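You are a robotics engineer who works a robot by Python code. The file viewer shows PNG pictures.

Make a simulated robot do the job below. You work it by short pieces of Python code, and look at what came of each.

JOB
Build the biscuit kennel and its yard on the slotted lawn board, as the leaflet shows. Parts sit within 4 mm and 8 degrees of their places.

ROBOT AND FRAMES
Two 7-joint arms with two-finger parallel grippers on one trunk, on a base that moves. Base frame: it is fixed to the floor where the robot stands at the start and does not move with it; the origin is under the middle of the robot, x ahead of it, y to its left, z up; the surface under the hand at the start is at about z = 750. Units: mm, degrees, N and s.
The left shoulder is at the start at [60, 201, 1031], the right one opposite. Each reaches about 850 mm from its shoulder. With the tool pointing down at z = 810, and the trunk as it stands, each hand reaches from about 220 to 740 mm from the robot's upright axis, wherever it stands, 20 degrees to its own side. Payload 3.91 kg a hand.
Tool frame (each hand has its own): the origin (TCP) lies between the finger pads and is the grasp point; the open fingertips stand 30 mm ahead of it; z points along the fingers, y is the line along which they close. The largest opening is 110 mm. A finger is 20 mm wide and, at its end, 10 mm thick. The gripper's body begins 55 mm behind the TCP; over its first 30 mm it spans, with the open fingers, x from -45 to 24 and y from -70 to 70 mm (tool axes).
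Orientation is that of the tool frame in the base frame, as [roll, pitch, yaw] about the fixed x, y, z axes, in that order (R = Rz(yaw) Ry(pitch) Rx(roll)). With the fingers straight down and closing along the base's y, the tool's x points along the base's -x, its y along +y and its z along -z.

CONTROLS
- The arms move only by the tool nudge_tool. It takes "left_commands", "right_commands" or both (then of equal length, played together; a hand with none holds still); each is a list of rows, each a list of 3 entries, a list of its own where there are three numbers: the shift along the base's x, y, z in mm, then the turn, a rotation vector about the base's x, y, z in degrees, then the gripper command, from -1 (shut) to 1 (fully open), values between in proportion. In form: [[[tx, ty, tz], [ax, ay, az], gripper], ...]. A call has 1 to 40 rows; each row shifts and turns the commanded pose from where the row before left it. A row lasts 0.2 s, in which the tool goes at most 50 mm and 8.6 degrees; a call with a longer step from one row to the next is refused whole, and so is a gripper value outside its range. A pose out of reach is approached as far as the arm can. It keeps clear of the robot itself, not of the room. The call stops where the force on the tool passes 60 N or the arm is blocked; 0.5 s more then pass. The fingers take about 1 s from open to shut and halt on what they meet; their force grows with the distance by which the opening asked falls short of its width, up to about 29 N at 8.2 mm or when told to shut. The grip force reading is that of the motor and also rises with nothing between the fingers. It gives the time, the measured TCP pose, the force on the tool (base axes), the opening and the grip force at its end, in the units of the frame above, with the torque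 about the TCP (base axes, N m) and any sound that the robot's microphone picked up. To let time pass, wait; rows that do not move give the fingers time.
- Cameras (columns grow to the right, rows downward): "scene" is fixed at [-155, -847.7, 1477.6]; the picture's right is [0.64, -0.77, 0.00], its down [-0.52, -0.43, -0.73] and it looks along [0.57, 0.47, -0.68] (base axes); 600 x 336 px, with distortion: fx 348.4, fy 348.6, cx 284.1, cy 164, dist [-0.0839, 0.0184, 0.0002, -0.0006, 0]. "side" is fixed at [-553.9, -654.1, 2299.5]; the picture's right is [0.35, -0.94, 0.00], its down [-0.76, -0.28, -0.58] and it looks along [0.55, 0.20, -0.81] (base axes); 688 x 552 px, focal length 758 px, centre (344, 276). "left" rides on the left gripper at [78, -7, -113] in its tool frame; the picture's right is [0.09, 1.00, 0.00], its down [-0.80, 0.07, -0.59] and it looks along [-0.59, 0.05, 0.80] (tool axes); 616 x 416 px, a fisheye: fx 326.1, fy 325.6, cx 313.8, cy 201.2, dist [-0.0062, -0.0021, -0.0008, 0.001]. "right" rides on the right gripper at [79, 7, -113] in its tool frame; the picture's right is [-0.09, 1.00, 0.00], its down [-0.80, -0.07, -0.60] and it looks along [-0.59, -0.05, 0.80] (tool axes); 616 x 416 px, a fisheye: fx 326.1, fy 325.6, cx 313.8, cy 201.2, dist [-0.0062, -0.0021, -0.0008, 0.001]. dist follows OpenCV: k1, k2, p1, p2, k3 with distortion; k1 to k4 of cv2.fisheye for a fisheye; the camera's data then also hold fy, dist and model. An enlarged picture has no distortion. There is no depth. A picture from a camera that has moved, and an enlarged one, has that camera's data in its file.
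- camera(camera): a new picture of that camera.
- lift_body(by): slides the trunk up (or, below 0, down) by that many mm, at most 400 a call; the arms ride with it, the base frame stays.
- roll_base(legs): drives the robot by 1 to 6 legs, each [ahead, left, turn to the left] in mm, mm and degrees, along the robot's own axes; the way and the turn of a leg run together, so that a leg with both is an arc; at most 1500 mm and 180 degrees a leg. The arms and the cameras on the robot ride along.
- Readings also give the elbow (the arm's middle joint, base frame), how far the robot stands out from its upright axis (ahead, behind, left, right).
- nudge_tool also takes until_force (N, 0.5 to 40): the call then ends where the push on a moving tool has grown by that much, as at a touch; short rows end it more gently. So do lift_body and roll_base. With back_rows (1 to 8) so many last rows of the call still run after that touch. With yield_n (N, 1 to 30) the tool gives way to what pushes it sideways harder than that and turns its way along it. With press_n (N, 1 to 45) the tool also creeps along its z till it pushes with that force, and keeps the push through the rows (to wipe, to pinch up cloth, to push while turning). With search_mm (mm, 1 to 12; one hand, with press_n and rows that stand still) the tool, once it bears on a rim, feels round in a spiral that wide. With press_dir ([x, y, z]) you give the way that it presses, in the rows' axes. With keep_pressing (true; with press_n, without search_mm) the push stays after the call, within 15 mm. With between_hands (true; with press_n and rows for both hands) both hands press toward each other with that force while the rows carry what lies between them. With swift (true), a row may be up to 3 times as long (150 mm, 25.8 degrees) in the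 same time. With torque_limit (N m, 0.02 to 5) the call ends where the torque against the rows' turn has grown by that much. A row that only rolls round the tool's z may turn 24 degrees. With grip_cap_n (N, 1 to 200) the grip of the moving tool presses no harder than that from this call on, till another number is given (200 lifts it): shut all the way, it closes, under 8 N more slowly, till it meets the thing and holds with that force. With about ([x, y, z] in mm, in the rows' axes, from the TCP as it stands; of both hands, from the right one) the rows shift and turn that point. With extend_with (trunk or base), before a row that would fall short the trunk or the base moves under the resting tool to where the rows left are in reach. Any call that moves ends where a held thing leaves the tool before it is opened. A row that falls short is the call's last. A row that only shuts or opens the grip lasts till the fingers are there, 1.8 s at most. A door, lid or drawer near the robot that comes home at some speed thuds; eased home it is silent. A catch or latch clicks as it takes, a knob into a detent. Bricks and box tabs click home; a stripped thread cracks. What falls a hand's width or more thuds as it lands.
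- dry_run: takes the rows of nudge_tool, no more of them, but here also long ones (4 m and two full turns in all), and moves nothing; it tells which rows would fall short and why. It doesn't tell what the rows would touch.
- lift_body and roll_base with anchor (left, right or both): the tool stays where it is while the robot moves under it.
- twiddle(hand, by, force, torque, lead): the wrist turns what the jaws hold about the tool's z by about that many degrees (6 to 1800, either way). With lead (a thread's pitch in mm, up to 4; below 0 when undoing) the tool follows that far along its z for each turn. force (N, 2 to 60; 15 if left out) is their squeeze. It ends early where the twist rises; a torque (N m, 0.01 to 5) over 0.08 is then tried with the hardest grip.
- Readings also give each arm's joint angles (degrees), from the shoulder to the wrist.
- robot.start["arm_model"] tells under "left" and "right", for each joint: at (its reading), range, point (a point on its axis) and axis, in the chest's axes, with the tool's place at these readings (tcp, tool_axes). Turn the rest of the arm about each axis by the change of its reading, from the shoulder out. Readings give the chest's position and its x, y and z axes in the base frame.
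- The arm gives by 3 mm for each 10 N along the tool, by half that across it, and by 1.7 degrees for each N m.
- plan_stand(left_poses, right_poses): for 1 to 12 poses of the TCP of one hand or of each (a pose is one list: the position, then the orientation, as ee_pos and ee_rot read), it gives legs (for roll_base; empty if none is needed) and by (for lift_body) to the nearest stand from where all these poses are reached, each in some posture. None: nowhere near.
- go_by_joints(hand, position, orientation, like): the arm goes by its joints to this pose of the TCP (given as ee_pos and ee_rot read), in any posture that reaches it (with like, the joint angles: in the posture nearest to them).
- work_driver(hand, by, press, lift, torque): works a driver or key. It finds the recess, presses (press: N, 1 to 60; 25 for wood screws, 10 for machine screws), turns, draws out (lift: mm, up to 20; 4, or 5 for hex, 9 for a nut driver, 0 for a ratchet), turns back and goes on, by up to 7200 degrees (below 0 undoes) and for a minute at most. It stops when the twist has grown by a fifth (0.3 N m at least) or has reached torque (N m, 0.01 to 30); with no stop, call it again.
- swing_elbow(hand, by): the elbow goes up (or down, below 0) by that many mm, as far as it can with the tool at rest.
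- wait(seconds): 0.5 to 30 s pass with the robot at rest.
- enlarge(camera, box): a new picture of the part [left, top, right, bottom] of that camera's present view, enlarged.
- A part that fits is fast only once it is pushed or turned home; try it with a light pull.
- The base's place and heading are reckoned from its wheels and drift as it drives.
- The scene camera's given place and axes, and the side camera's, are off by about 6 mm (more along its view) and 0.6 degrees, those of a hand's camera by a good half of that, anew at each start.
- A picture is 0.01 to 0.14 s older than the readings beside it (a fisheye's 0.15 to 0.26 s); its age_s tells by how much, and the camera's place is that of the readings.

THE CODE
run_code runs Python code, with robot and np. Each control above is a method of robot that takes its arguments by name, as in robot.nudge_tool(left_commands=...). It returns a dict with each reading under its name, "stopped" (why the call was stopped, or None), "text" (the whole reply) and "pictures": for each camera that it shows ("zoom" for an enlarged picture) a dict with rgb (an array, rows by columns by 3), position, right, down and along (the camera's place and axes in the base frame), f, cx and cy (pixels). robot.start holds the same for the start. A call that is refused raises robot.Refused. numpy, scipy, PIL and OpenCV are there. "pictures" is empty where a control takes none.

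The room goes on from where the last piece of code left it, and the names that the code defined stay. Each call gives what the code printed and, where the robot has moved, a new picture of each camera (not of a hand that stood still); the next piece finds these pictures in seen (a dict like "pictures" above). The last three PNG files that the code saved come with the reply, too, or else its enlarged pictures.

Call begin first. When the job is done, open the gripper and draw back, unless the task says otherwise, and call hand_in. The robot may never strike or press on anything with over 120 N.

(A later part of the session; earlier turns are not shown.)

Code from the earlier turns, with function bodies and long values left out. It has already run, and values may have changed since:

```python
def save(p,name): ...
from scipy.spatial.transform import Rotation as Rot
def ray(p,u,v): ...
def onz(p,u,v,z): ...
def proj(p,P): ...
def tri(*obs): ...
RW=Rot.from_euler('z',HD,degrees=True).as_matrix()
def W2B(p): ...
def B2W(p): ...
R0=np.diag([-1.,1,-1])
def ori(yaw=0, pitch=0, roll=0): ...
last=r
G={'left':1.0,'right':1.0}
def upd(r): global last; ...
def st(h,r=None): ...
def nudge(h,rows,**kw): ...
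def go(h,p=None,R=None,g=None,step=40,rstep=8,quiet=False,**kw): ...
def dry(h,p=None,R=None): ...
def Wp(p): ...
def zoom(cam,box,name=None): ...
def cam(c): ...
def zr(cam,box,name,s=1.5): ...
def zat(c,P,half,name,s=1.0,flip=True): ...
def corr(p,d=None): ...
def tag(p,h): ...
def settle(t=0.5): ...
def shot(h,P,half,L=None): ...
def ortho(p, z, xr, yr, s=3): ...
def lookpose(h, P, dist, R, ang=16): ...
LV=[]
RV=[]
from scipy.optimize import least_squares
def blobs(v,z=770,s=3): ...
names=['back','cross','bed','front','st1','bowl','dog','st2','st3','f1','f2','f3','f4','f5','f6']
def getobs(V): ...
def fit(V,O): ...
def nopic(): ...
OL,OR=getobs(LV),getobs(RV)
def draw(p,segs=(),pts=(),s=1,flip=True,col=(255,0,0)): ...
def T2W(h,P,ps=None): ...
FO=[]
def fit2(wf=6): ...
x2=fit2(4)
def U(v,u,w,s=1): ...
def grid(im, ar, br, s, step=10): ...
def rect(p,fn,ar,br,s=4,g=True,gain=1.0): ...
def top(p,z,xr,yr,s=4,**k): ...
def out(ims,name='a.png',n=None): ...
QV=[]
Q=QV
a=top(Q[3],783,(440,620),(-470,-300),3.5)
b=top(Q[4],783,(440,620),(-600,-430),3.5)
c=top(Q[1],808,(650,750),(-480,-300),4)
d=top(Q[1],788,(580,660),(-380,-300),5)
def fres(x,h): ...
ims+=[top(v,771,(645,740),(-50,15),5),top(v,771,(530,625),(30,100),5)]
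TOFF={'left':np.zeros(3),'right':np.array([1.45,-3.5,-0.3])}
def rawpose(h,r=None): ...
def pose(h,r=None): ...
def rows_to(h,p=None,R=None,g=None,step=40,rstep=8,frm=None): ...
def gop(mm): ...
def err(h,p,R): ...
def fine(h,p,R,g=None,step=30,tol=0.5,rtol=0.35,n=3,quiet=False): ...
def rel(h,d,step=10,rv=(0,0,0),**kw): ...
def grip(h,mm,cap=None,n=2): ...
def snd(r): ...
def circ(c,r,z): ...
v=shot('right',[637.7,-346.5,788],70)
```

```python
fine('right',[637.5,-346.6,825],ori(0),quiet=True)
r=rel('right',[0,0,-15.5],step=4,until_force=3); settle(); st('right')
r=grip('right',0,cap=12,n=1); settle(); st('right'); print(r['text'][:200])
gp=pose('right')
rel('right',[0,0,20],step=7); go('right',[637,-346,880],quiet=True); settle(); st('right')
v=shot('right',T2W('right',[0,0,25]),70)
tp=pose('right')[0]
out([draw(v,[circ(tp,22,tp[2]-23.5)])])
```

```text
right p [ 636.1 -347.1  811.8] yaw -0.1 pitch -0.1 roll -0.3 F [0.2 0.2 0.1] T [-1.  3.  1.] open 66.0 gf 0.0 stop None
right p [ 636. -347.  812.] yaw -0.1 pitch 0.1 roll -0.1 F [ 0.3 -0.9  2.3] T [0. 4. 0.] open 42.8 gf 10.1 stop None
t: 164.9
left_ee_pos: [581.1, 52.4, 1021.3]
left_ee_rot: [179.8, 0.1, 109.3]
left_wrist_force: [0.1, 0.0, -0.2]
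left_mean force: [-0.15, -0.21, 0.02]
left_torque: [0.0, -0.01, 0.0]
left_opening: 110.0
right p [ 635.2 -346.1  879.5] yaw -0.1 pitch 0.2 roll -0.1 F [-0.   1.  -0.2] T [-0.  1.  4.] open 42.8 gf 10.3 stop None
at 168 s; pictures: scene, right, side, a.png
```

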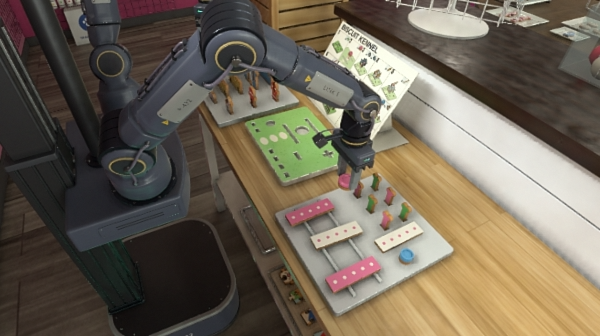

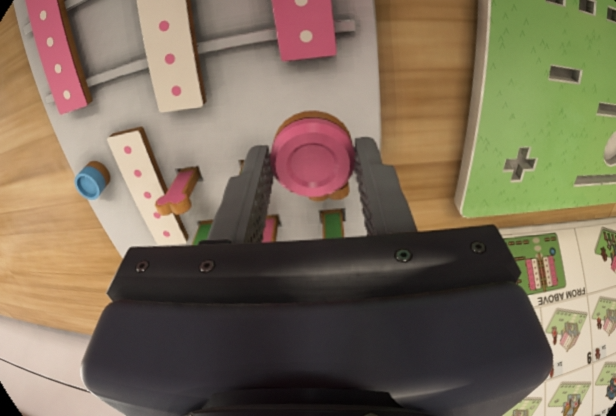

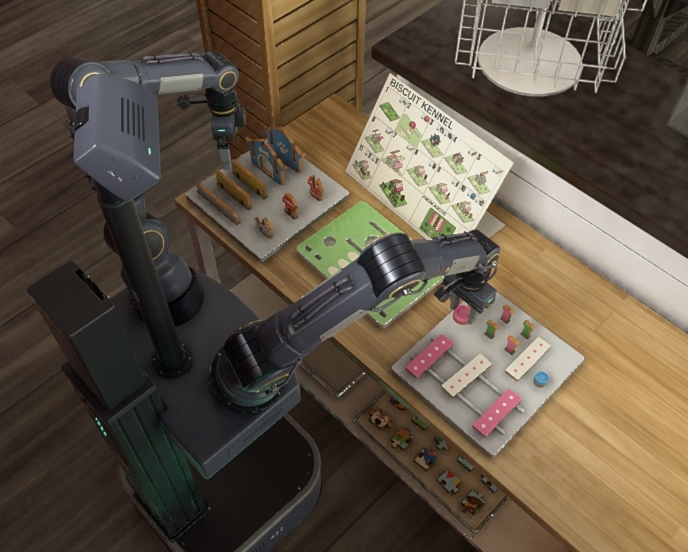

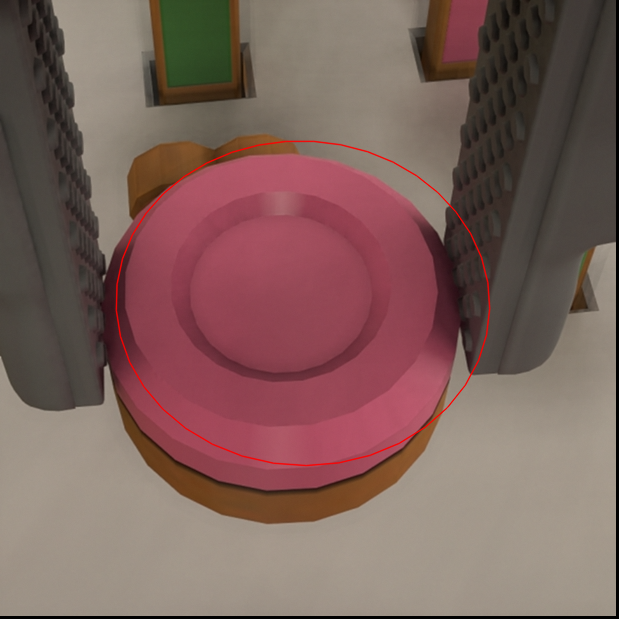

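```python
np.set_printoptions(precision=2)
def cint(p,tp,tR): return tR.T@(p['raw'][0]-tp), tR.T@p['raw'][3]*57.3
print(cint(v,*rawpose('right')))
for f in FO[::2]: print(f[0],cint(f[1],*f[1]['tool']))
for q in RV[:6]: print(cint(q,*q['tool']))
for q in LV[:4]: print(cint(q,*q['tool']))
for i in range(3):
    r=robot.camera(camera='right'); print(r['pictures']['right']['position'], r.get('right_ee_pos'))
    settle(); print(last['right_ee_pos'],last['right_ee_rot'])
```

```text
(array([  78.05,    6.03, -110.28]), array([-33.85,  -2.99,  46.14]))
left (array([  77.14,   -5.68, -111.13]), array([-33.79,   2.96,  46.19]))
left (array([  77.14,   -5.68, -111.13]), array([-33.79,   2.96,  46.19]))
right (array([  78.42,    3.23, -111.9 ]), array([-33.81,  -2.89,  46.17]))
right (array([  78.42,    3.23, -111.9 ]), array([-33.81,  -2.89,  46.17]))
(array([  77.79,    5.61, -112.69]), array([-33.79,  -2.96,  46.19]))
(array([  78.47,    6.58, -111.36]), array([-33.83,  -3.16,  46.14]))
(array([  79.23,    4.77, -113.2 ]), array([-33.9 ,  -2.99,  46.1 ]))
(array([  79.21,    6.06, -111.39]), array([-33.91,  -2.92,  46.09]))
(array([  79.31,    7.1 , -111.77]), array([-34.05,  -3.08,  45.98]))
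(array([  80.3 ,    6.48, -110.59]), array([-33.98,  -2.97,  46.04]))
(array([  77.18,   -9.3 , -112.7 ]), array([-33.99,   3.04,  46.03]))
(array([  79.43,   -7.2 , -112.61]), array([-33.97,   3.28,  46.02]))
(array([  77.65,   -7.26, -110.57]), array([-33.86,   3.04,  46.12]))
(array([  77.87,   -6.84, -111.63]), array([-33.95,   2.92,  46.07]))
[ 354.4 -546.9  989.2] None
[422.1, -587.0, 879.1] [-179.9, 0.2, 153.9]
[ 354.4 -546.9  989.2] None
[422.1, -587.0, 879.1] [-179.9, 0.2, 153.9]
[ 354.4 -546.9  989.2] None
[422.1, -587.0, 879.1] [-179.9, 0.2, 153.9]
at 169 s; pictures: scene, side
```

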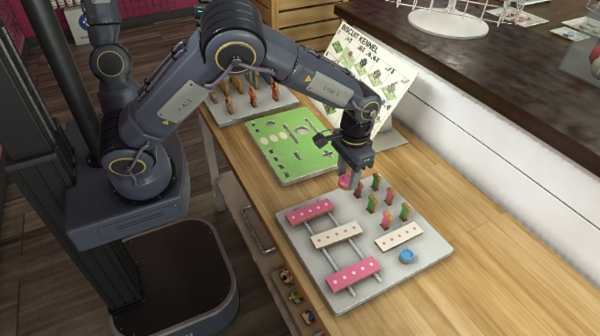

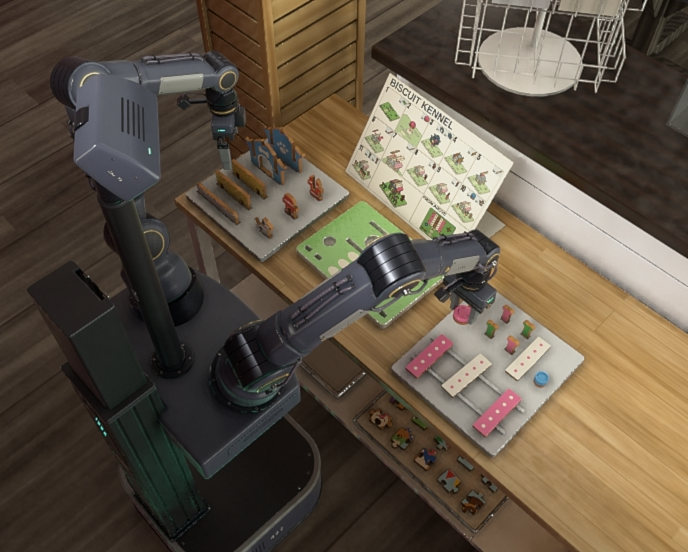

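```python
NOM={}
for h,V in(('left',LV),('right',RV)):
    A=np.array([cint(q,*q['tool'])[0] for q in V]); print(h,A.mean(0),A.std(0))
    Rs=Rot.from_matrix([q['tool'][1].T@np.stack(q['raw'][1:],1) for q in V]); Rm=Rs.mean()
    print(' rot sd',(Rs*Rm.inv()).as_rotvec(degrees=True).std(0))
    NOM[h]=(A.mean(0),Rm.as_matrix())
def blend(q,w):
    q=dict(q); tp,tR=q['tool']; c,Rm=NOM[q['hand']]
    Ra=Rot.from_matrix(np.stack(q['raw'][1:],1)); Rb=Rot.from_matrix(tR@Rm)
    Rn=(Rot.from_rotvec((Rb*Ra.inv()).as_rotvec()*w)*Ra).as_matrix()
    q['raw']=[(1-w)*q['raw'][0]+w*(tp+tR@c),*Rn.T]; return q
import io,contextlib
for w in(0,0.3,0.5,1):
    for V,O in((LV,OL),(RV,OR)):
        b=io.StringIO()
        with contextlib.redirect_stdout(b): fit([blend(q,w) for q in V],O)
        print(w,b.getvalue().split('\n')[0])
```

```text
left [  77.99   -6.96 -111.85] [0.91 0.92 0.99]
 rot sd [0.08 0.08 0.12]
right [  78.76    5.77 -112.4 ] [1.24 1.14 0.98]
 rot sd [0.06 0.09 0.08]
0 d [0.33, 2.1, -0.06, 0.09, -0.41, -0.02] z 771.148235884281 rms 0.7203957291283433
0 d [4.72, 0.58, -5.57, 0.1, -0.53, -0.19] z 771.2901214008225 rms 0.687827013329691
0.3 d [0.02, 2.32, -0.63, 0.12, -0.34, 0.01] z 771.5783645797712 rms 0.5410026678390335
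0.3 d [4.23, 0.66, -5.25, 0.06, -0.5, -0.18] z 770.9791479377811 rms 0.5181032228877364
0.5 d [-0.17, 2.48, -1.03, 0.14, -0.3, 0.04] z 771.9227758407206 rms 0.4895488483300224
0.5 d [3.95, 0.66, -5.04, 0.02, -0.48, -0.17] z 770.7819217866629 rms 0.4414538504387555
1 d [-0.48, 2.98, -2.15, 0.2, -0.24, 0.12] z 772.967746256254 rms 0.6647552109119755
1 d [3.26, 0.53, -4.52, -0.07, -0.44, -0.19] z 770.3304807388212 rms 0.48032018208628297
at 169 s; pictures: none, as the robot has not moved
```

```python
def toolest(q):
    # mean of the tool reading and the tool pose implied by the camera's given pose
    tp,tR=q['tool']; c,Rm=NOM[q['hand']]
    R2=np.stack(q['raw'][1:],1)@Rm.T
    R=Rot.from_matrix([tR,R2]).mean().as_matrix()
    return 0.5*(tp+q['raw'][0]-R@c),R
def mk(q,d,tp,tR):
    c,Rm=NOM[q['hand']]; o=dict(q)
    o['position']=tp+tR@(c+d[:3]); M=tR@Rot.from_rotvec(d[3:6],degrees=True).as_matrix()@Rm
    o['right'],o['down'],o['along']=M.T; o['T']=(tp,tR); return o
def onzv(p,uv,z):
    d=np.outer((uv[:,0]-p['cx'])/p['f'],p['right'])+np.outer((uv[:,1]-p['cy'])/p['f'],p['down'])+p['along']
    return p['position']+d*((z-p['position'][2])/d[:,2])[:,None]
VA=[(q,np.array([o[1] for o in O if o[0]==k]),np.array([o[2:] for o in O if o[0]==k]),toolest(q)) for V,O in((LV,OL),(RV,OR)) for k,q in enumerate(V)]
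def res3(x):
    D={'left':x[:6],'right':x[6:12]}; z=x[12]; off=x[13:16]; fs=x[16:19]; P=x[19:49].reshape(-1,2); N=x[49:].reshape(-1,6)
    o=[]
    for (q,js,uv,(tp,tR)),n in zip(VA,N):
        h=q['hand']; c=mk(q,D[h],tp+n[:3]+(off if h=='right' else 0),Rot.from_rotvec(n[3:],degrees=True).as_matrix()@tR)
        o.append((onzv(c,uv,z)[:,:2]-P[js]).ravel()/0.12)
    f=[]
    for h,p,sx,sg,u,v in FO:
        q=mk(p,D[h],np.zeros(3),np.eye(3)); f.append((proj(q,[sx*(9.6+fs[0]),sg*(55+fs[1]),30+fs[2]])[0]-[u,v])/12/0.2)
    return np.concatenate(o+[np.ravel(f),x[:3]/3,x[6:9]/3,x[3:6]/.4,x[9:12]/.4,fs/0.4,off/1.5,(N[:,:3]/0.5).ravel(),(N[:,3:]/0.07).ravel()])
x0=np.r_[np.zeros(12),771,np.zeros(6),x2[19:],np.zeros(6*len(VA))]
s3=least_squares(res3,x0,loss='soft_l1',f_scale=2,max_nfev=15)
x3=s3.x; n=2*sum(len(a[1]) for a in VA)
print('feat rms',s3.fun[:n].std()*.12,'finger',s3.fun[n:n+16]*.2)
print(x3[:6],x3[6:12],x3[12:19]); N=x3[49:].reshape(-1,6); print(N[:20].std(0),N[20:].std(0))
print(x3[19:49].reshape(-1,2).tolist())
```

```text
feat rms 0.2241397242829025 finger [ 0.44 -0.09  0.64 -0.1   0.87  0.14  1.15  0.14  1.2   0.69  1.34  0.12  0.54  0.38  0.48  0.14]
[-0.94  0.47  1.81 -0.19 -0.22 -0.05] [ 1.61  0.62 -2.71 -0.02 -0.16 -0.05] [770.33  -0.24   0.11   2.46  -0.06   0.01   0.03]
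[0.07 0.1  0.07 0.13 0.11 0.06] [0.1  0.14 0.07 0.12 0.12 0.07]
[[721.3750715341819, -17.010321929978627], [698.4871271505366, -156.35879028883772], [679.4029078287865, -16.532805756447488], [637.4883091004316, -16.254192292382715], [610.648927248854, -15.916238043638826], [600.0598388892154, 63.94643725542878], [608.759636710806, -125.81318437826911], [577.0645706218855, -15.680859955578171], [543.6532610003064, -15.428076442730411], [545.217932427524, 84.38537122973446], [544.98354151258, 46.3558261836805], [544.2443773726479, -71.50958408073843], [543.9847094645486, -109.4311790964383], [543.7157741000101, -147.2808053625317], [543.4540579898162, -185.2386890385883]]
at 169 s; pictures: none, as the robot has not moved
```

```python
def gn(f,x,it=4):
    for i in range(it):
        r=f(x); w=1/np.sqrt(1+(r/2.5)**2) if i>0 else np.ones_like(r)
        J=np.stack([(f(x+1e-3*e)-r)/1e-3 for e in np.eye(len(x))],1)
        x=x-np.linalg.lstsq(J*w[:,None],r*w,rcond=None)[0]
    return x,f(x)
x3,r3=gn(res3,x3,4)
print('feat rms',r3[:n].std()*.12,'finger',r3[n:n+16]*.2)
print(x3[:6],x3[6:12],x3[12:19]); N=x3[49:].reshape(-1,6); print(N[:20].std(0),N[20:].std(0))
print(np.round(x3[19:49].reshape(-1,2),1).tolist())
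```

```text
feat rms 0.15195963540516766 finger [ 0.02 -0.13  0.17 -0.1  -0.13  0.    0.05  0.06  0.02  0.35  0.03  0.07  0.25 -0.09  0.22 -0.01]
[-0.63  2.04  1.38  0.02 -0.26  0.04] [ 3.6   2.44 -5.39  0.2  -0.45  0.04] [770.59   0.17   0.38  -0.14  -0.07   0.5   -0.04]
[0.65 0.37 0.35 0.05 0.04 0.04] [0.45 0.46 0.43 0.03 0.03 0.04]
[[721.6, -16.6], [698.6, -156.2], [679.6, -16.1], [637.6, -15.7], [610.7, -15.4], [600.2, 64.5], [608.7, -125.5], [577.1, -15.2], [543.6, -14.9], [545.3, 84.9], [545.0, 46.9], [544.2, -71.0], [543.9, -109.0], [543.6, -147.0], [543.3, -185.0]]
at 169 s; pictures: none, as the robot has not moved
```

```python
D={'left':x3[:6].copy(),'right':x3[6:12].copy()}; ZL=770.6; BY=-0.47
MAP={n:a for n,a in zip(names,x3[19:49].reshape(-1,2))}; MP=x3[19:49].reshape(-1,2).copy()
TOFF={'left':np.zeros(3),'right':np.zeros(3)}
def recal(q): return mk(q,D[q['hand']],*toolest(q))
def shot(h,P,half,L=None):
    L=L or cam(h); u,v=proj(L,P)[0]
    box=[max(0,u-half),max(0,v-half),min(616,u+half),min(416,v+half)]
    return recal(tag(zoom(h,box),h))
def est(h):
    settle(); return recal(tag(cam(h),h))['T']
def intool(v): return mk(v,D[v['hand']],np.zeros(3),np.eye(3))
FA=np.mean([[b[np.linalg.norm(b[:,:2]-m,axis=1).argmin(),2:] for m in MP] for b in [blobs(recal(LV[i]),ZL) for i in (4,6)]],0)
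def locate(v,verb=True,skip=()):
    B=blobs(v,ZL); js=[];uv=[]
    for b in B:
        d=np.linalg.norm(MP-b[:2],axis=1); j=d.argmin()
        if d[j]<6 and names[j] not in skip and abs(b[2]/FA[j,0]-1)<0.09 and abs(b[3]-FA[j,1])<1.5 and abs(b[4]-FA[j,2])<2:
            js.append(j); uv.append(proj(v,[b[0],b[1],ZL])[0])
    if len(js)<2:
        print('locate: too few',len(js)); return v
    js=np.array(js);uv=np.array(uv); tp,tR=v['T']; h=v['hand']
    f=lambda n: mk(v,D[h],tp+n[:3],Rot.from_rotvec(n[3:],degrees=True).as_matrix()@tR)
    s=least_squares(lambda n:np.r_[(onzv(f(n),uv,ZL)[:,:2]-MP[js]).ravel()/0.15,n[:3]/[1,1,0.5],n[3:]/[0.07,0.07,0.2]],np.zeros(6),loss='soft_l1',f_scale=2,x_scale=[1,1,1,.1,.1,.1],diff_step=None)
    if verb: print('locate',[names[j] for j in js],'corr',s.x,'rms %.2f'%(s.fun[:-6].std()*.15))
    return f(s.x)
def wide(h): return recal(tag(zoom(h,[110,0,510,400]),h))
def where(h,verb=True):
    settle(); return locate(wide(h),verb)
def ypr(R):
    e=Rot.from_matrix(R@R0.T).as_euler('yxz',degrees=True); return np.array([e[2],-e[0],e[1]])
def fine(h,p,R,g=None,step=30,tol=0.7,rtol=0.3,n=3,quiet=False,vis=False,move=True):
    if move:
        r=go(h,p,R,g,step=step,quiet=True)
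        if r['stopped']: st(h); return None
    for i in range(n+1):
        T=where(h,False)['T'] if vis else est(h)
        e=np.array(p)-T[0]; er=Rot.from_matrix(R@T[1].T).as_rotvec(degrees=True)
        if (np.abs(e).max()<tol and np.abs(er).max()<rtol) or i==n: break
        if np.linalg.norm(e)>12: print('far off',e); break
        k=1 if vis else 0.8
        nudge(h,[[W2B(e*k).tolist(),W2B(er*0.9).tolist(),G[h]]])
    if not quiet: print(h,'at',T[0],'ypr',ypr(T[1]),'err',-e,'tries',i,'open',last[h+'_opening'])
    return T
go('right',[660,-200,890],quiet=True)
T=fine('right',[MAP['bed'][0],MAP['bed'][1],840],ori(0),vis=True,tol=0.4)
w=where('right')
v=shot('right',T2W('right',[0,0,35]),70); vt=intool(v)
t=np.linspace(0,2*np.pi,40)
out([draw(vt,[circ((0,0),22,25),circ((0,0),21.5,44)]),draw(w,[circ(MAP['bed'],24,ZL)])])
```

```text
right at [679.77 -16.83 840.27] ypr [-0.13  0.09 -0.  ] err [ 0.21 -0.71  0.27] tries 3 open 42.8
locate ['cross', 'front', 'st1', 'dog'] corr [ 0.11  0.35  0.41 -0.01  0.01 -0.01] rms 0.05
at 177 s; pictures: scene, right, side, a.png
```

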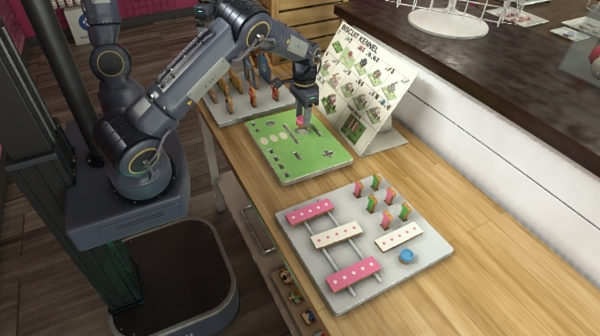

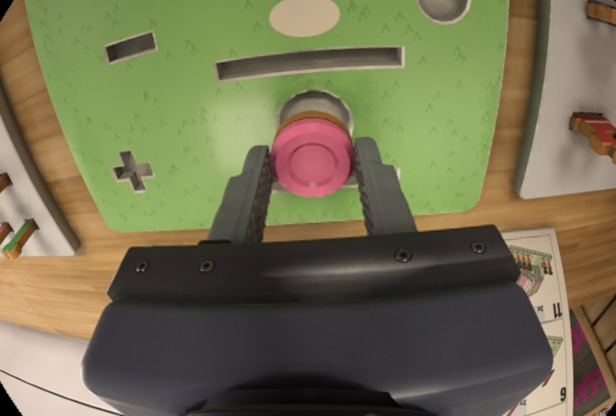

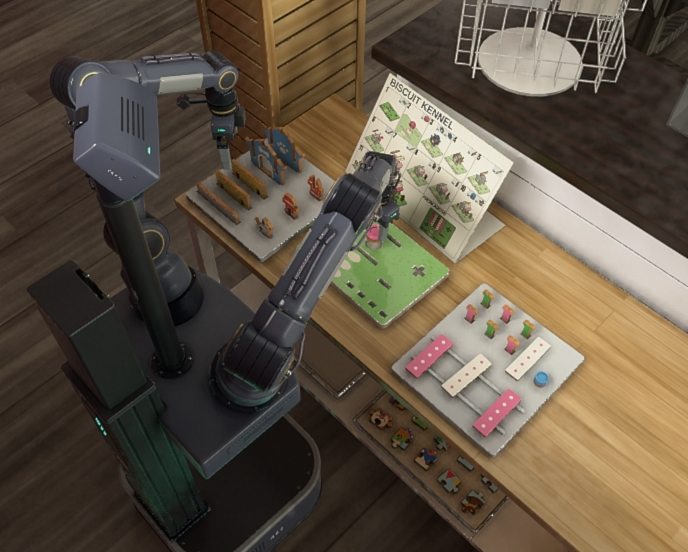

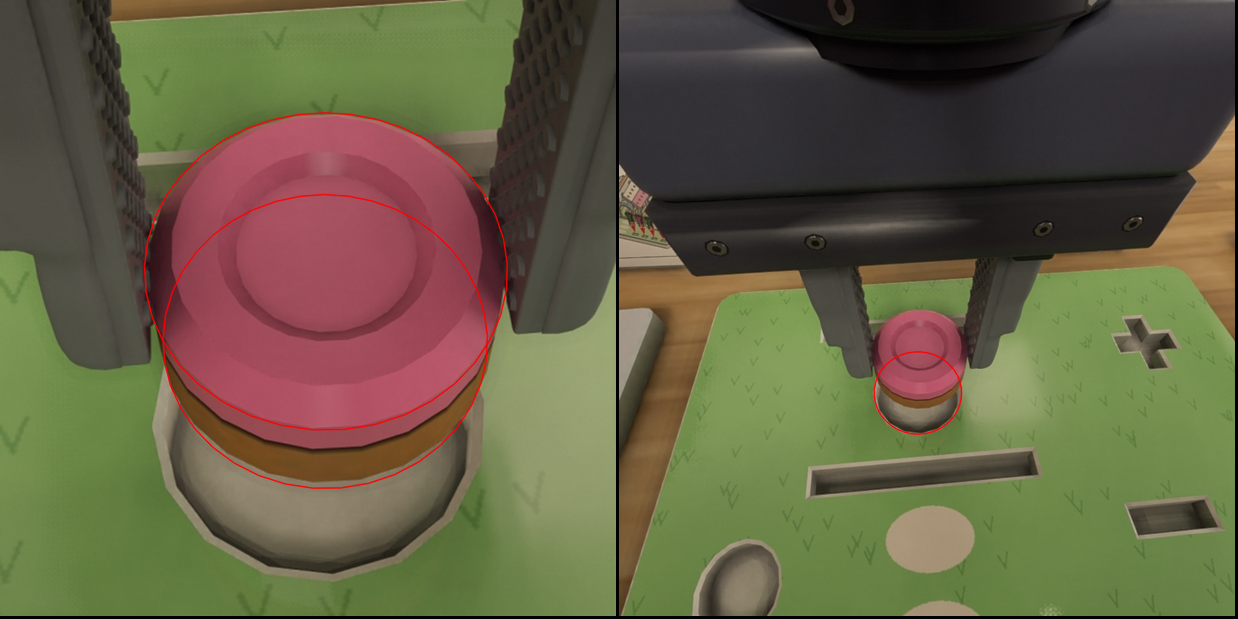

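```python
T=fine('right',[MAP['bed'][0],MAP['bed'][1],819],ori(0),vis=True,tol=0.5,step=10)
r=rel('right',[0,0,-19],step=2,until_force=3); snd(r); settle(); st('right'); print(last['right_mean force'])
w=where('right'); print(w['T'][0])
out([draw(shot('right',T2W('right',[0,0,35]),70))])
```

```text
right at [679.21 -15.56 818.91] ypr [-0.12  0.01 -0.1 ] err [-0.35  0.55 -0.09] tries 3 open 42.8
STOPPED: stopped in row 6 (right hand): the force on the tool changed by as much as was asked; the commanded pose now lies on the row's line, as far along as the tool got
right p [678.8  -15.28 812.6 ] yaw -0.1 pitch 0.0 roll -0.2 F [-0.72 -0.13 -0.3 ] T [-1.  2.  4.] open 42.8 gf 10.2 stop None
[-0.08, -0.05, -0.26]
locate ['cross', 'front', 'st1'] corr [ 0.13  0.9  -0.26  0.02  0.   -0.  ] rms 0.03
[679.19 -14.87 812.07]
at 184 s; pictures: scene, right, side, a.png
```

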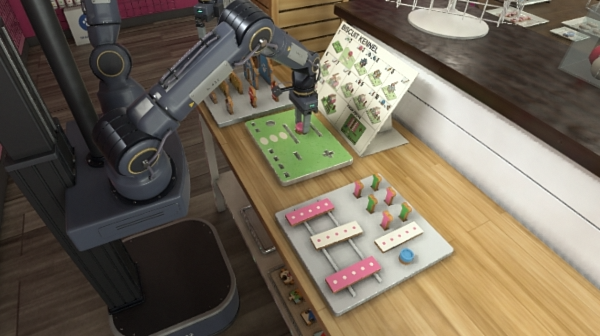

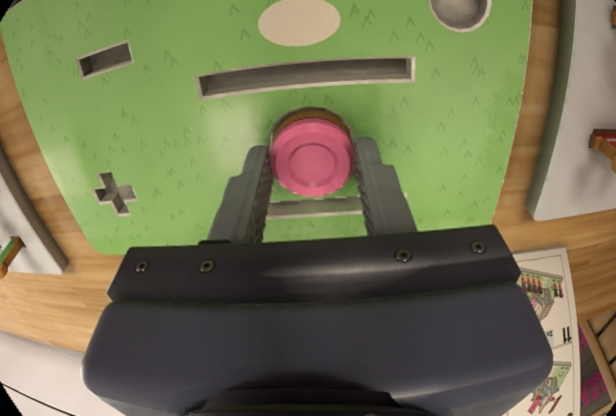

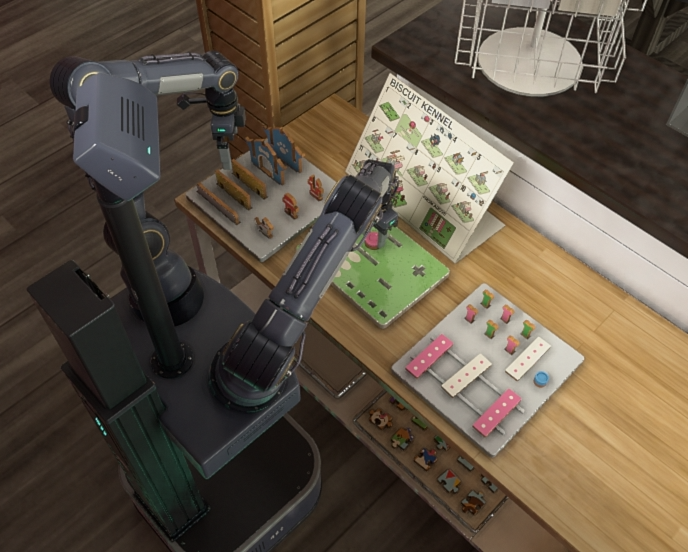

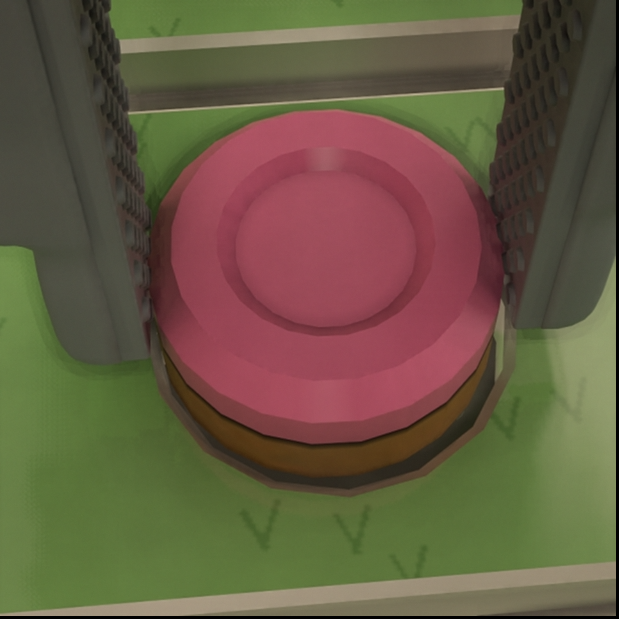

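```python
rel('right',[0.2,-1.2,0.3]); w=where('right',False); print(w['T'][0])
r=rel('right',[0,0,-13],step=2,until_force=3.5); snd(r); settle(); st('right'); print(last['right_mean force'])
w=where('right'); print(w['T'][0])
out([draw(shot('right',T2W('right',[0,0,35]),70))])
```

```text
[679.39 -16.16 812.4 ]
STOPPED: stopped in row 7 (right hand): the force on the tool changed by as much as was asked; the commanded pose now lies on the row's line, as far along as the tool got
right p [678.52 -16.08 802.9 ] yaw -0.1 pitch 0.0 roll -0.2 F [-0.67  0.45 -0.6 ] T [ 1. -2.  3.] open 42.8 gf 10.0 stop None
[-0.38, -0.03, -0.85]
locate ['cross', 'front', 'st1'] corr [-0.18  0.32 -0.25  0.02  0.    0.  ] rms 0.05
[678.94 -15.82 802.59]
at 188 s; pictures: scene, right, side, a.png
```

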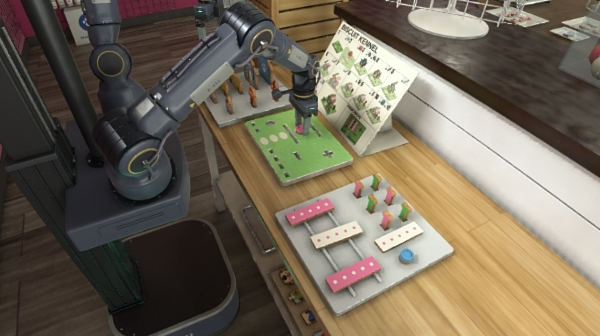

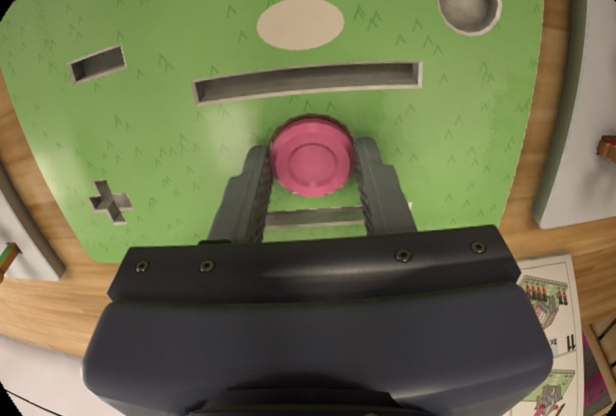

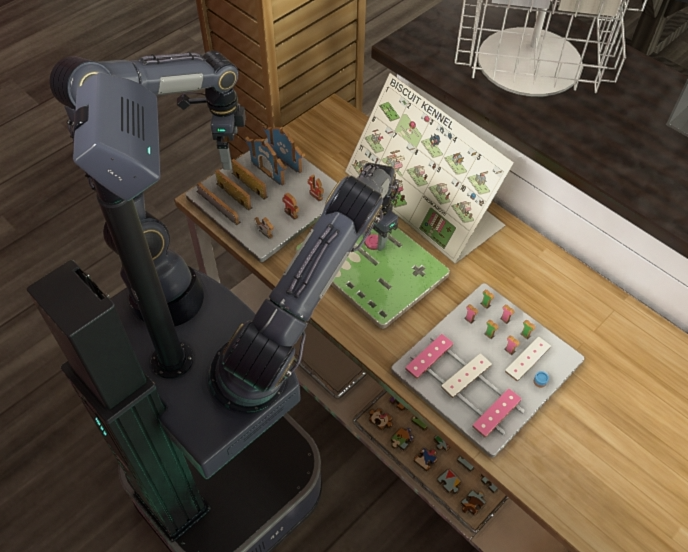

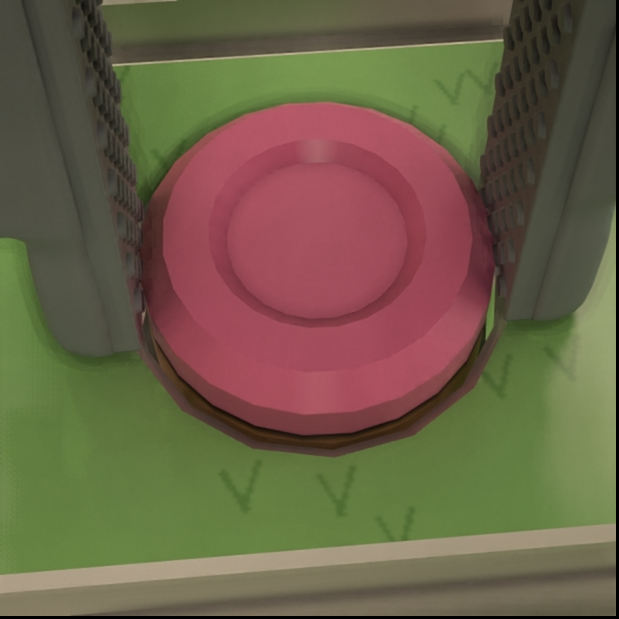

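```python
grip('right',54,n=4); rel('right',[0,0,30],step=10); go('right',[640,-60,900],quiet=True)
w=where('right'); a=top(w,ZL+10,(645,715),(-50,20),5)
go('right',[540,-380,980],quiet=True)
go('left',[640,340,980],ori(-88.4),quiet=True)
T=fine('left',[705.7,359.3,935],ori(-88.4),gop(44))
v=shot('left',[705.7,359.3,870],80)
out([a,top(v,882,(680,730),(325,395),8,gain=1.2),draw(v)])
```

```text
locate ['front', 'st1', 'bowl', 'dog', 'st2', 'f5', 'f6'] corr [ 0.32  0.04 -0.04 -0.02 -0.01 -0.02] rms 0.12
left at [706.79 359.43 934.53] ypr [-88.3    0.22   0.05] err [ 1.09  0.13 -0.47] tries 3 open 44.0
at 202 s; pictures: scene, right, left, side, a.png
```

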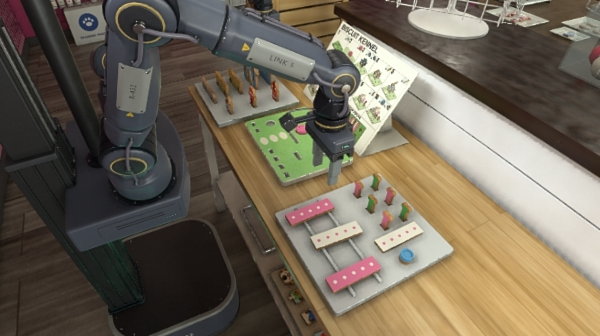

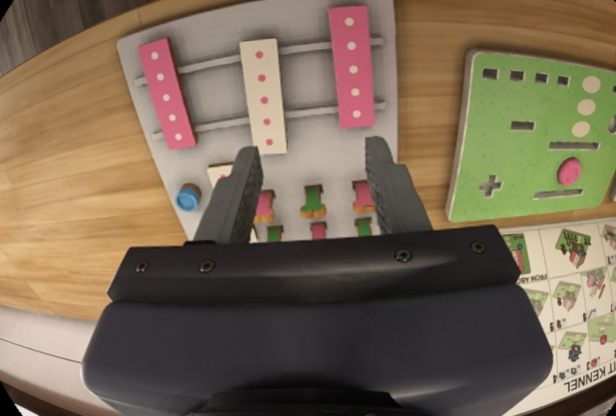

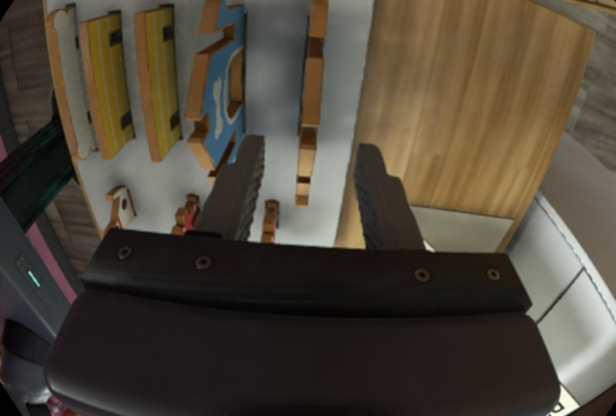

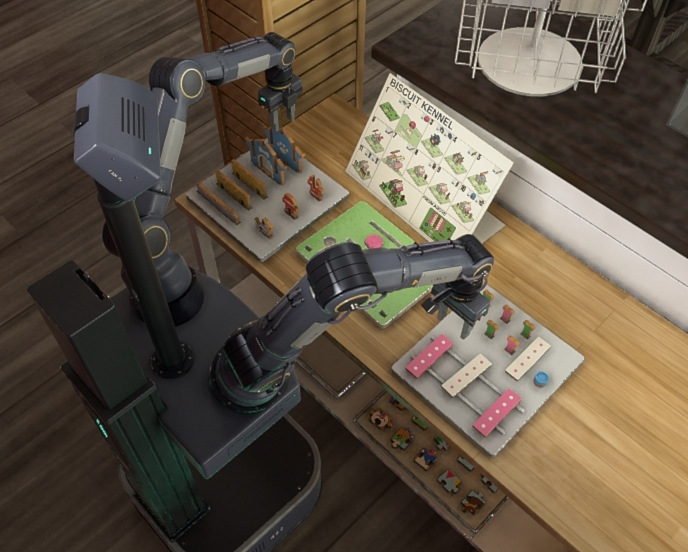

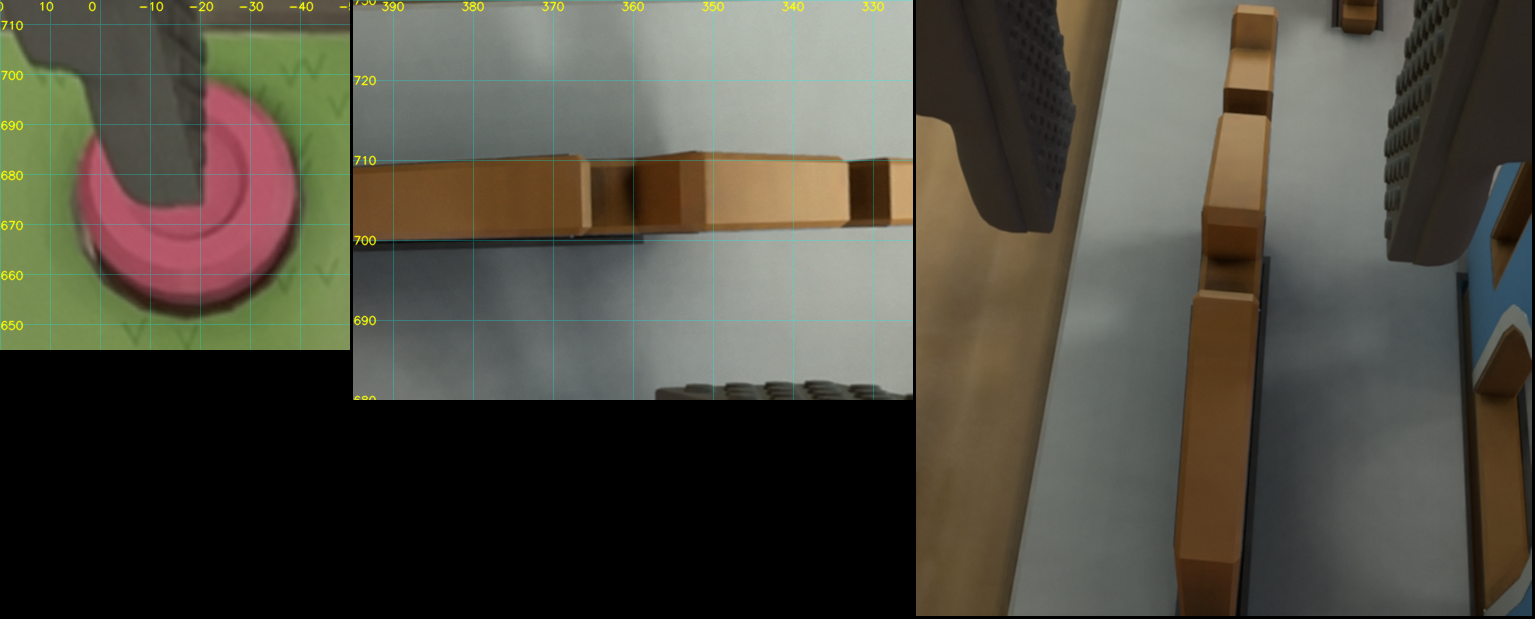

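```python
def pick(h,p,R,cap=15,zabove=30,lift=30,op=None):
    p=np.array(p,float)
    fine(h,p+[0,0,zabove],R,g=None if op is None else gop(op),step=15,quiet=True,n=1)
    r=rel(h,[0,0,-zabove],step=5,until_force=4)
    if r['stopped']: st(h); return None
    T=fine(h,p,R,move=False,n=2)
    grip(h,0,cap=cap,n=1); T=est(h); st(h); print('gripped at',T[0],ypr(T[1]),'mean F',B2W(last[h+'_mean force']))
    return T
def lift(h,dz=30,f=8):
    r=rel(h,[0,0,dz],step=4,until_force=f); snd(r); settle(); st(h); print('mean F',B2W(last[h+'_mean force'])); return r
Tg=pick('left',[705.8,359.0,866],ori(-88.4))
```

```text
left at [706.3  359.01 865.73] ypr [-88.65   0.     0.  ] err [ 0.5   0.01 -0.27] tries 1 open 44.0
left p [707.53 358.99 865.8 ] yaw -88.6 pitch -0.0 roll -0.5 F [-0.05 -0.13 -0.6 ] T [1. 2. 4.] open 9.7 gf 15.3 stop None
gripped at [706.92 358.59 866.44] [-88.6   -0.    -0.51] mean F [-0.21 -0.    0.09]
at 210 s; pictures: scene, left, side
```

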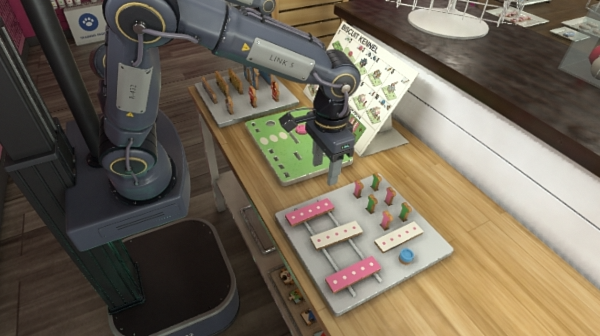

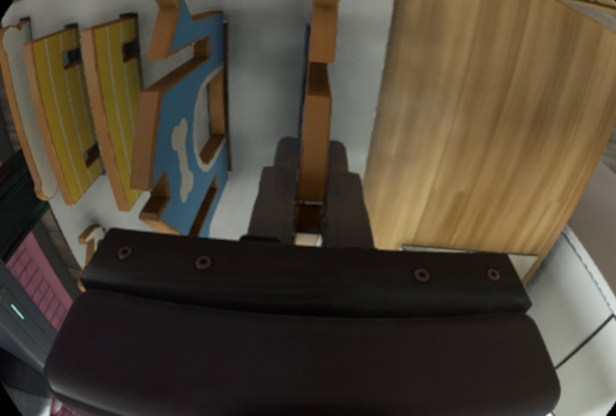

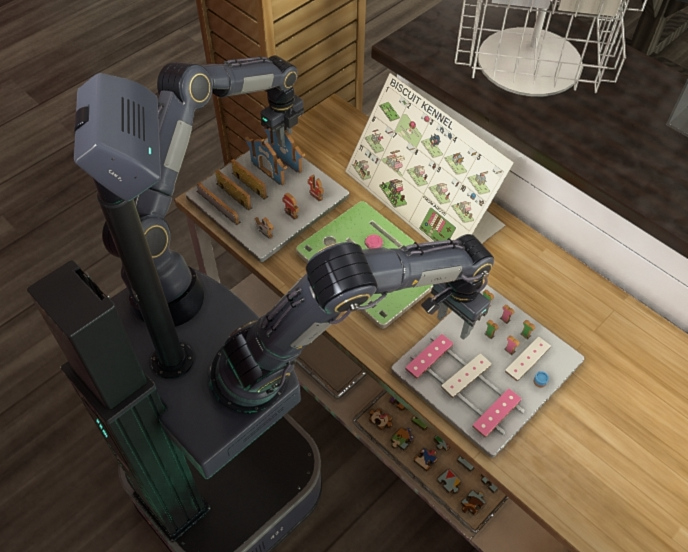

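```python
r=lift('left',28)
if not r['stopped']:
    go('left',[706,359,990],step=25,quiet=True)
    go('left',[705,MAP['back'][1],990],ori(-90+BY),step=30,quiet=True)
    T=fine('left',[*MAP['back'],905],ori(-90+BY),vis=True,step=20,tol=0.5)
    dry('right',[540,-200,880],ori(45,25))
    go('right',[540,-200,880],ori(45,25))
    w=where('right')
    v=shot('right',[720,-16,810],75); v=mk(v,D['right'],*w['T'])
    out([draw(w),draw(v)])
```

```text
left p [703.78 359.61 894.  ] yaw -88.6 pitch 0.0 roll -0.4 F [ 1.11 -0.46 -1.  ] T [-2. -2. -3.] open 9.7 gf 15.1 stop None
mean F [ 0.03  0.21 -0.67]
left at [721.15 -17.05 904.96] ypr [-90.5   -0.02   0.01] err [-0.46 -0.44 -0.04] tries 3 open 9.7
every row is in reach
["right joints allow a turn about the tool's z of: [290.0, -180.0]"]
right p [ 540.72 -198.45  881.6 ] yaw 45.1 pitch 25.3 roll -0.3 F [-0.8   0.95  0.  ] T [0. 2. 0.] open 53.5 gf 0.1 stop None
locate ['bowl', 'dog', 'st2', 'st3', 'f2', 'f3', 'f4', 'f5', 'f6'] corr [ 0.89 -0.57 -0.32 -0.02 -0.    0.  ] rms 0.23
at 224 s; pictures: scene, right, left, side, a.png
```

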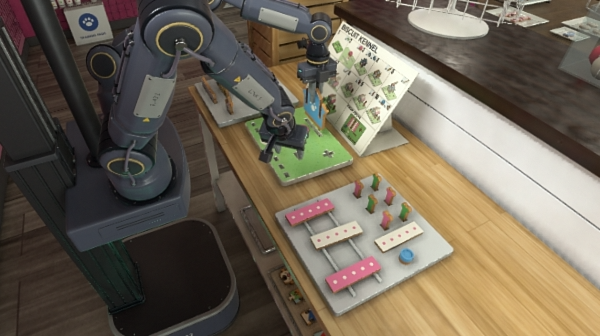

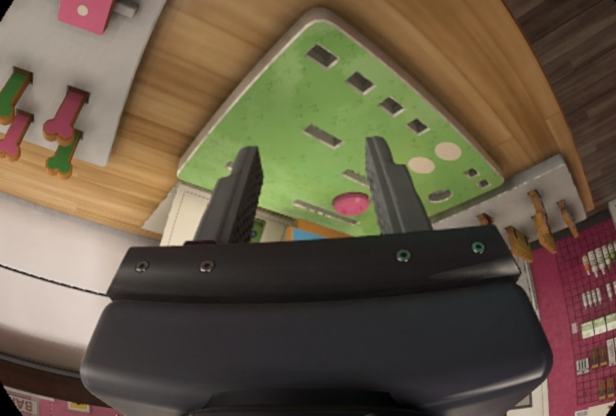

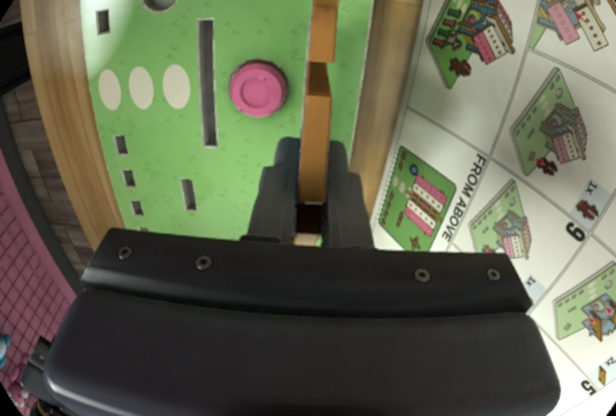

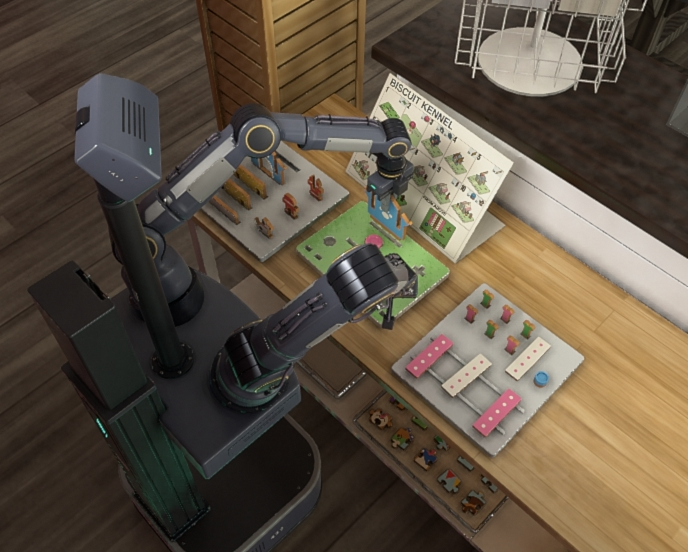

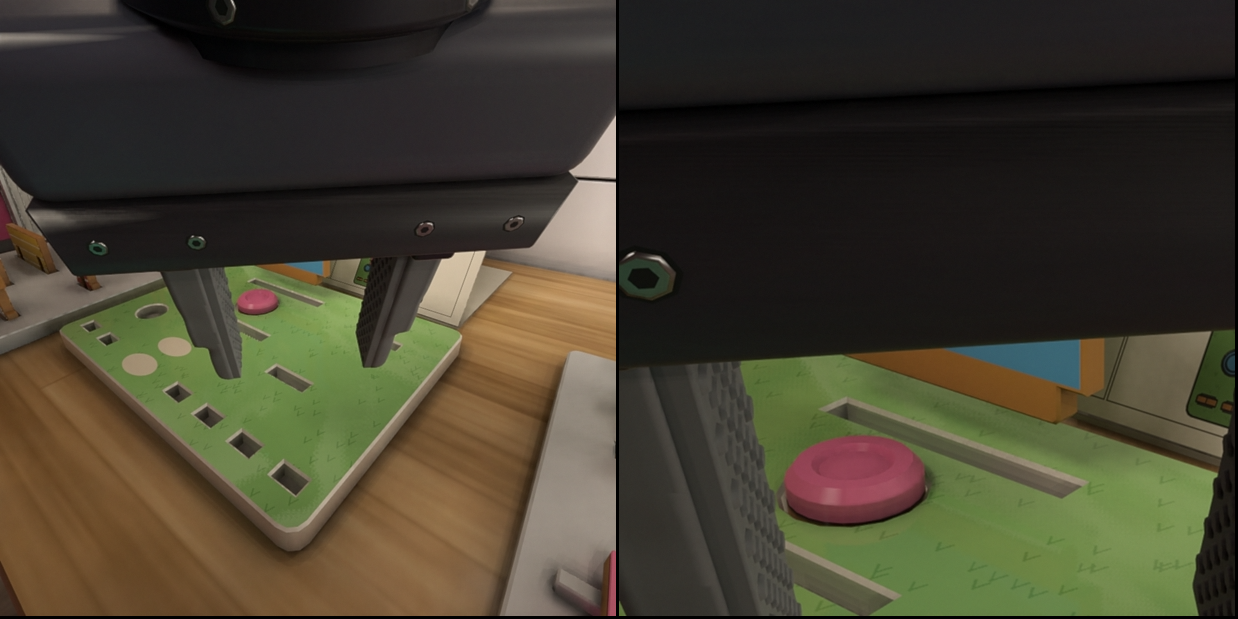

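```python
T=fine('left',[*MAP['back'],893],ori(-90+BY),vis=True,step=6,tol=0.5)
def spot(h,P,half):
    w=where(h); v=shot(h,P,half); return mk(v,D[h],*w['T'])
def LB(c,dx,dy,z):
    # point given in lawn axes about c
    a=np.radians(BY); return (c[0]+dx*np.cos(a)-dy*np.sin(a), c[1]+dx*np.sin(a)+dy*np.cos(a), z)
dry('right',[545,-60,880],ori(12,35))
go('right',[545,-60,880],ori(12,35),g=1)
v=spot('right',[720,-16,810],80)
out([draw(v),rect(v,lambda a,b:LB(MAP['back'],-5,b,a),(755,850),(-75,75),5)])
```

```text
left at [721.94 -15.89 893.24] ypr [-90.5   -0.14  -0.01] err [0.34 0.71 0.24] tries 3 open 9.7
every row is in reach
["right joints allow a turn about the tool's z of: [240.0, -280.0]"]
right p [544.64 -59.58 878.4 ] yaw 11.8 pitch 35.2 roll 0.0 F [-0.98  0.19 -0.5 ] T [-3.  2. -1.] open 109.7 gf 0.0 stop None
locate ['front', 'st1', 'bowl', 'dog', 'st2', 'st3', 'f2', 'f3', 'f5'] corr [-0.6   1.44 -0.62 -0.01  0.1  -0.1 ] rms 0.33
at 230 s; pictures: scene, right, left, side, a.png
```

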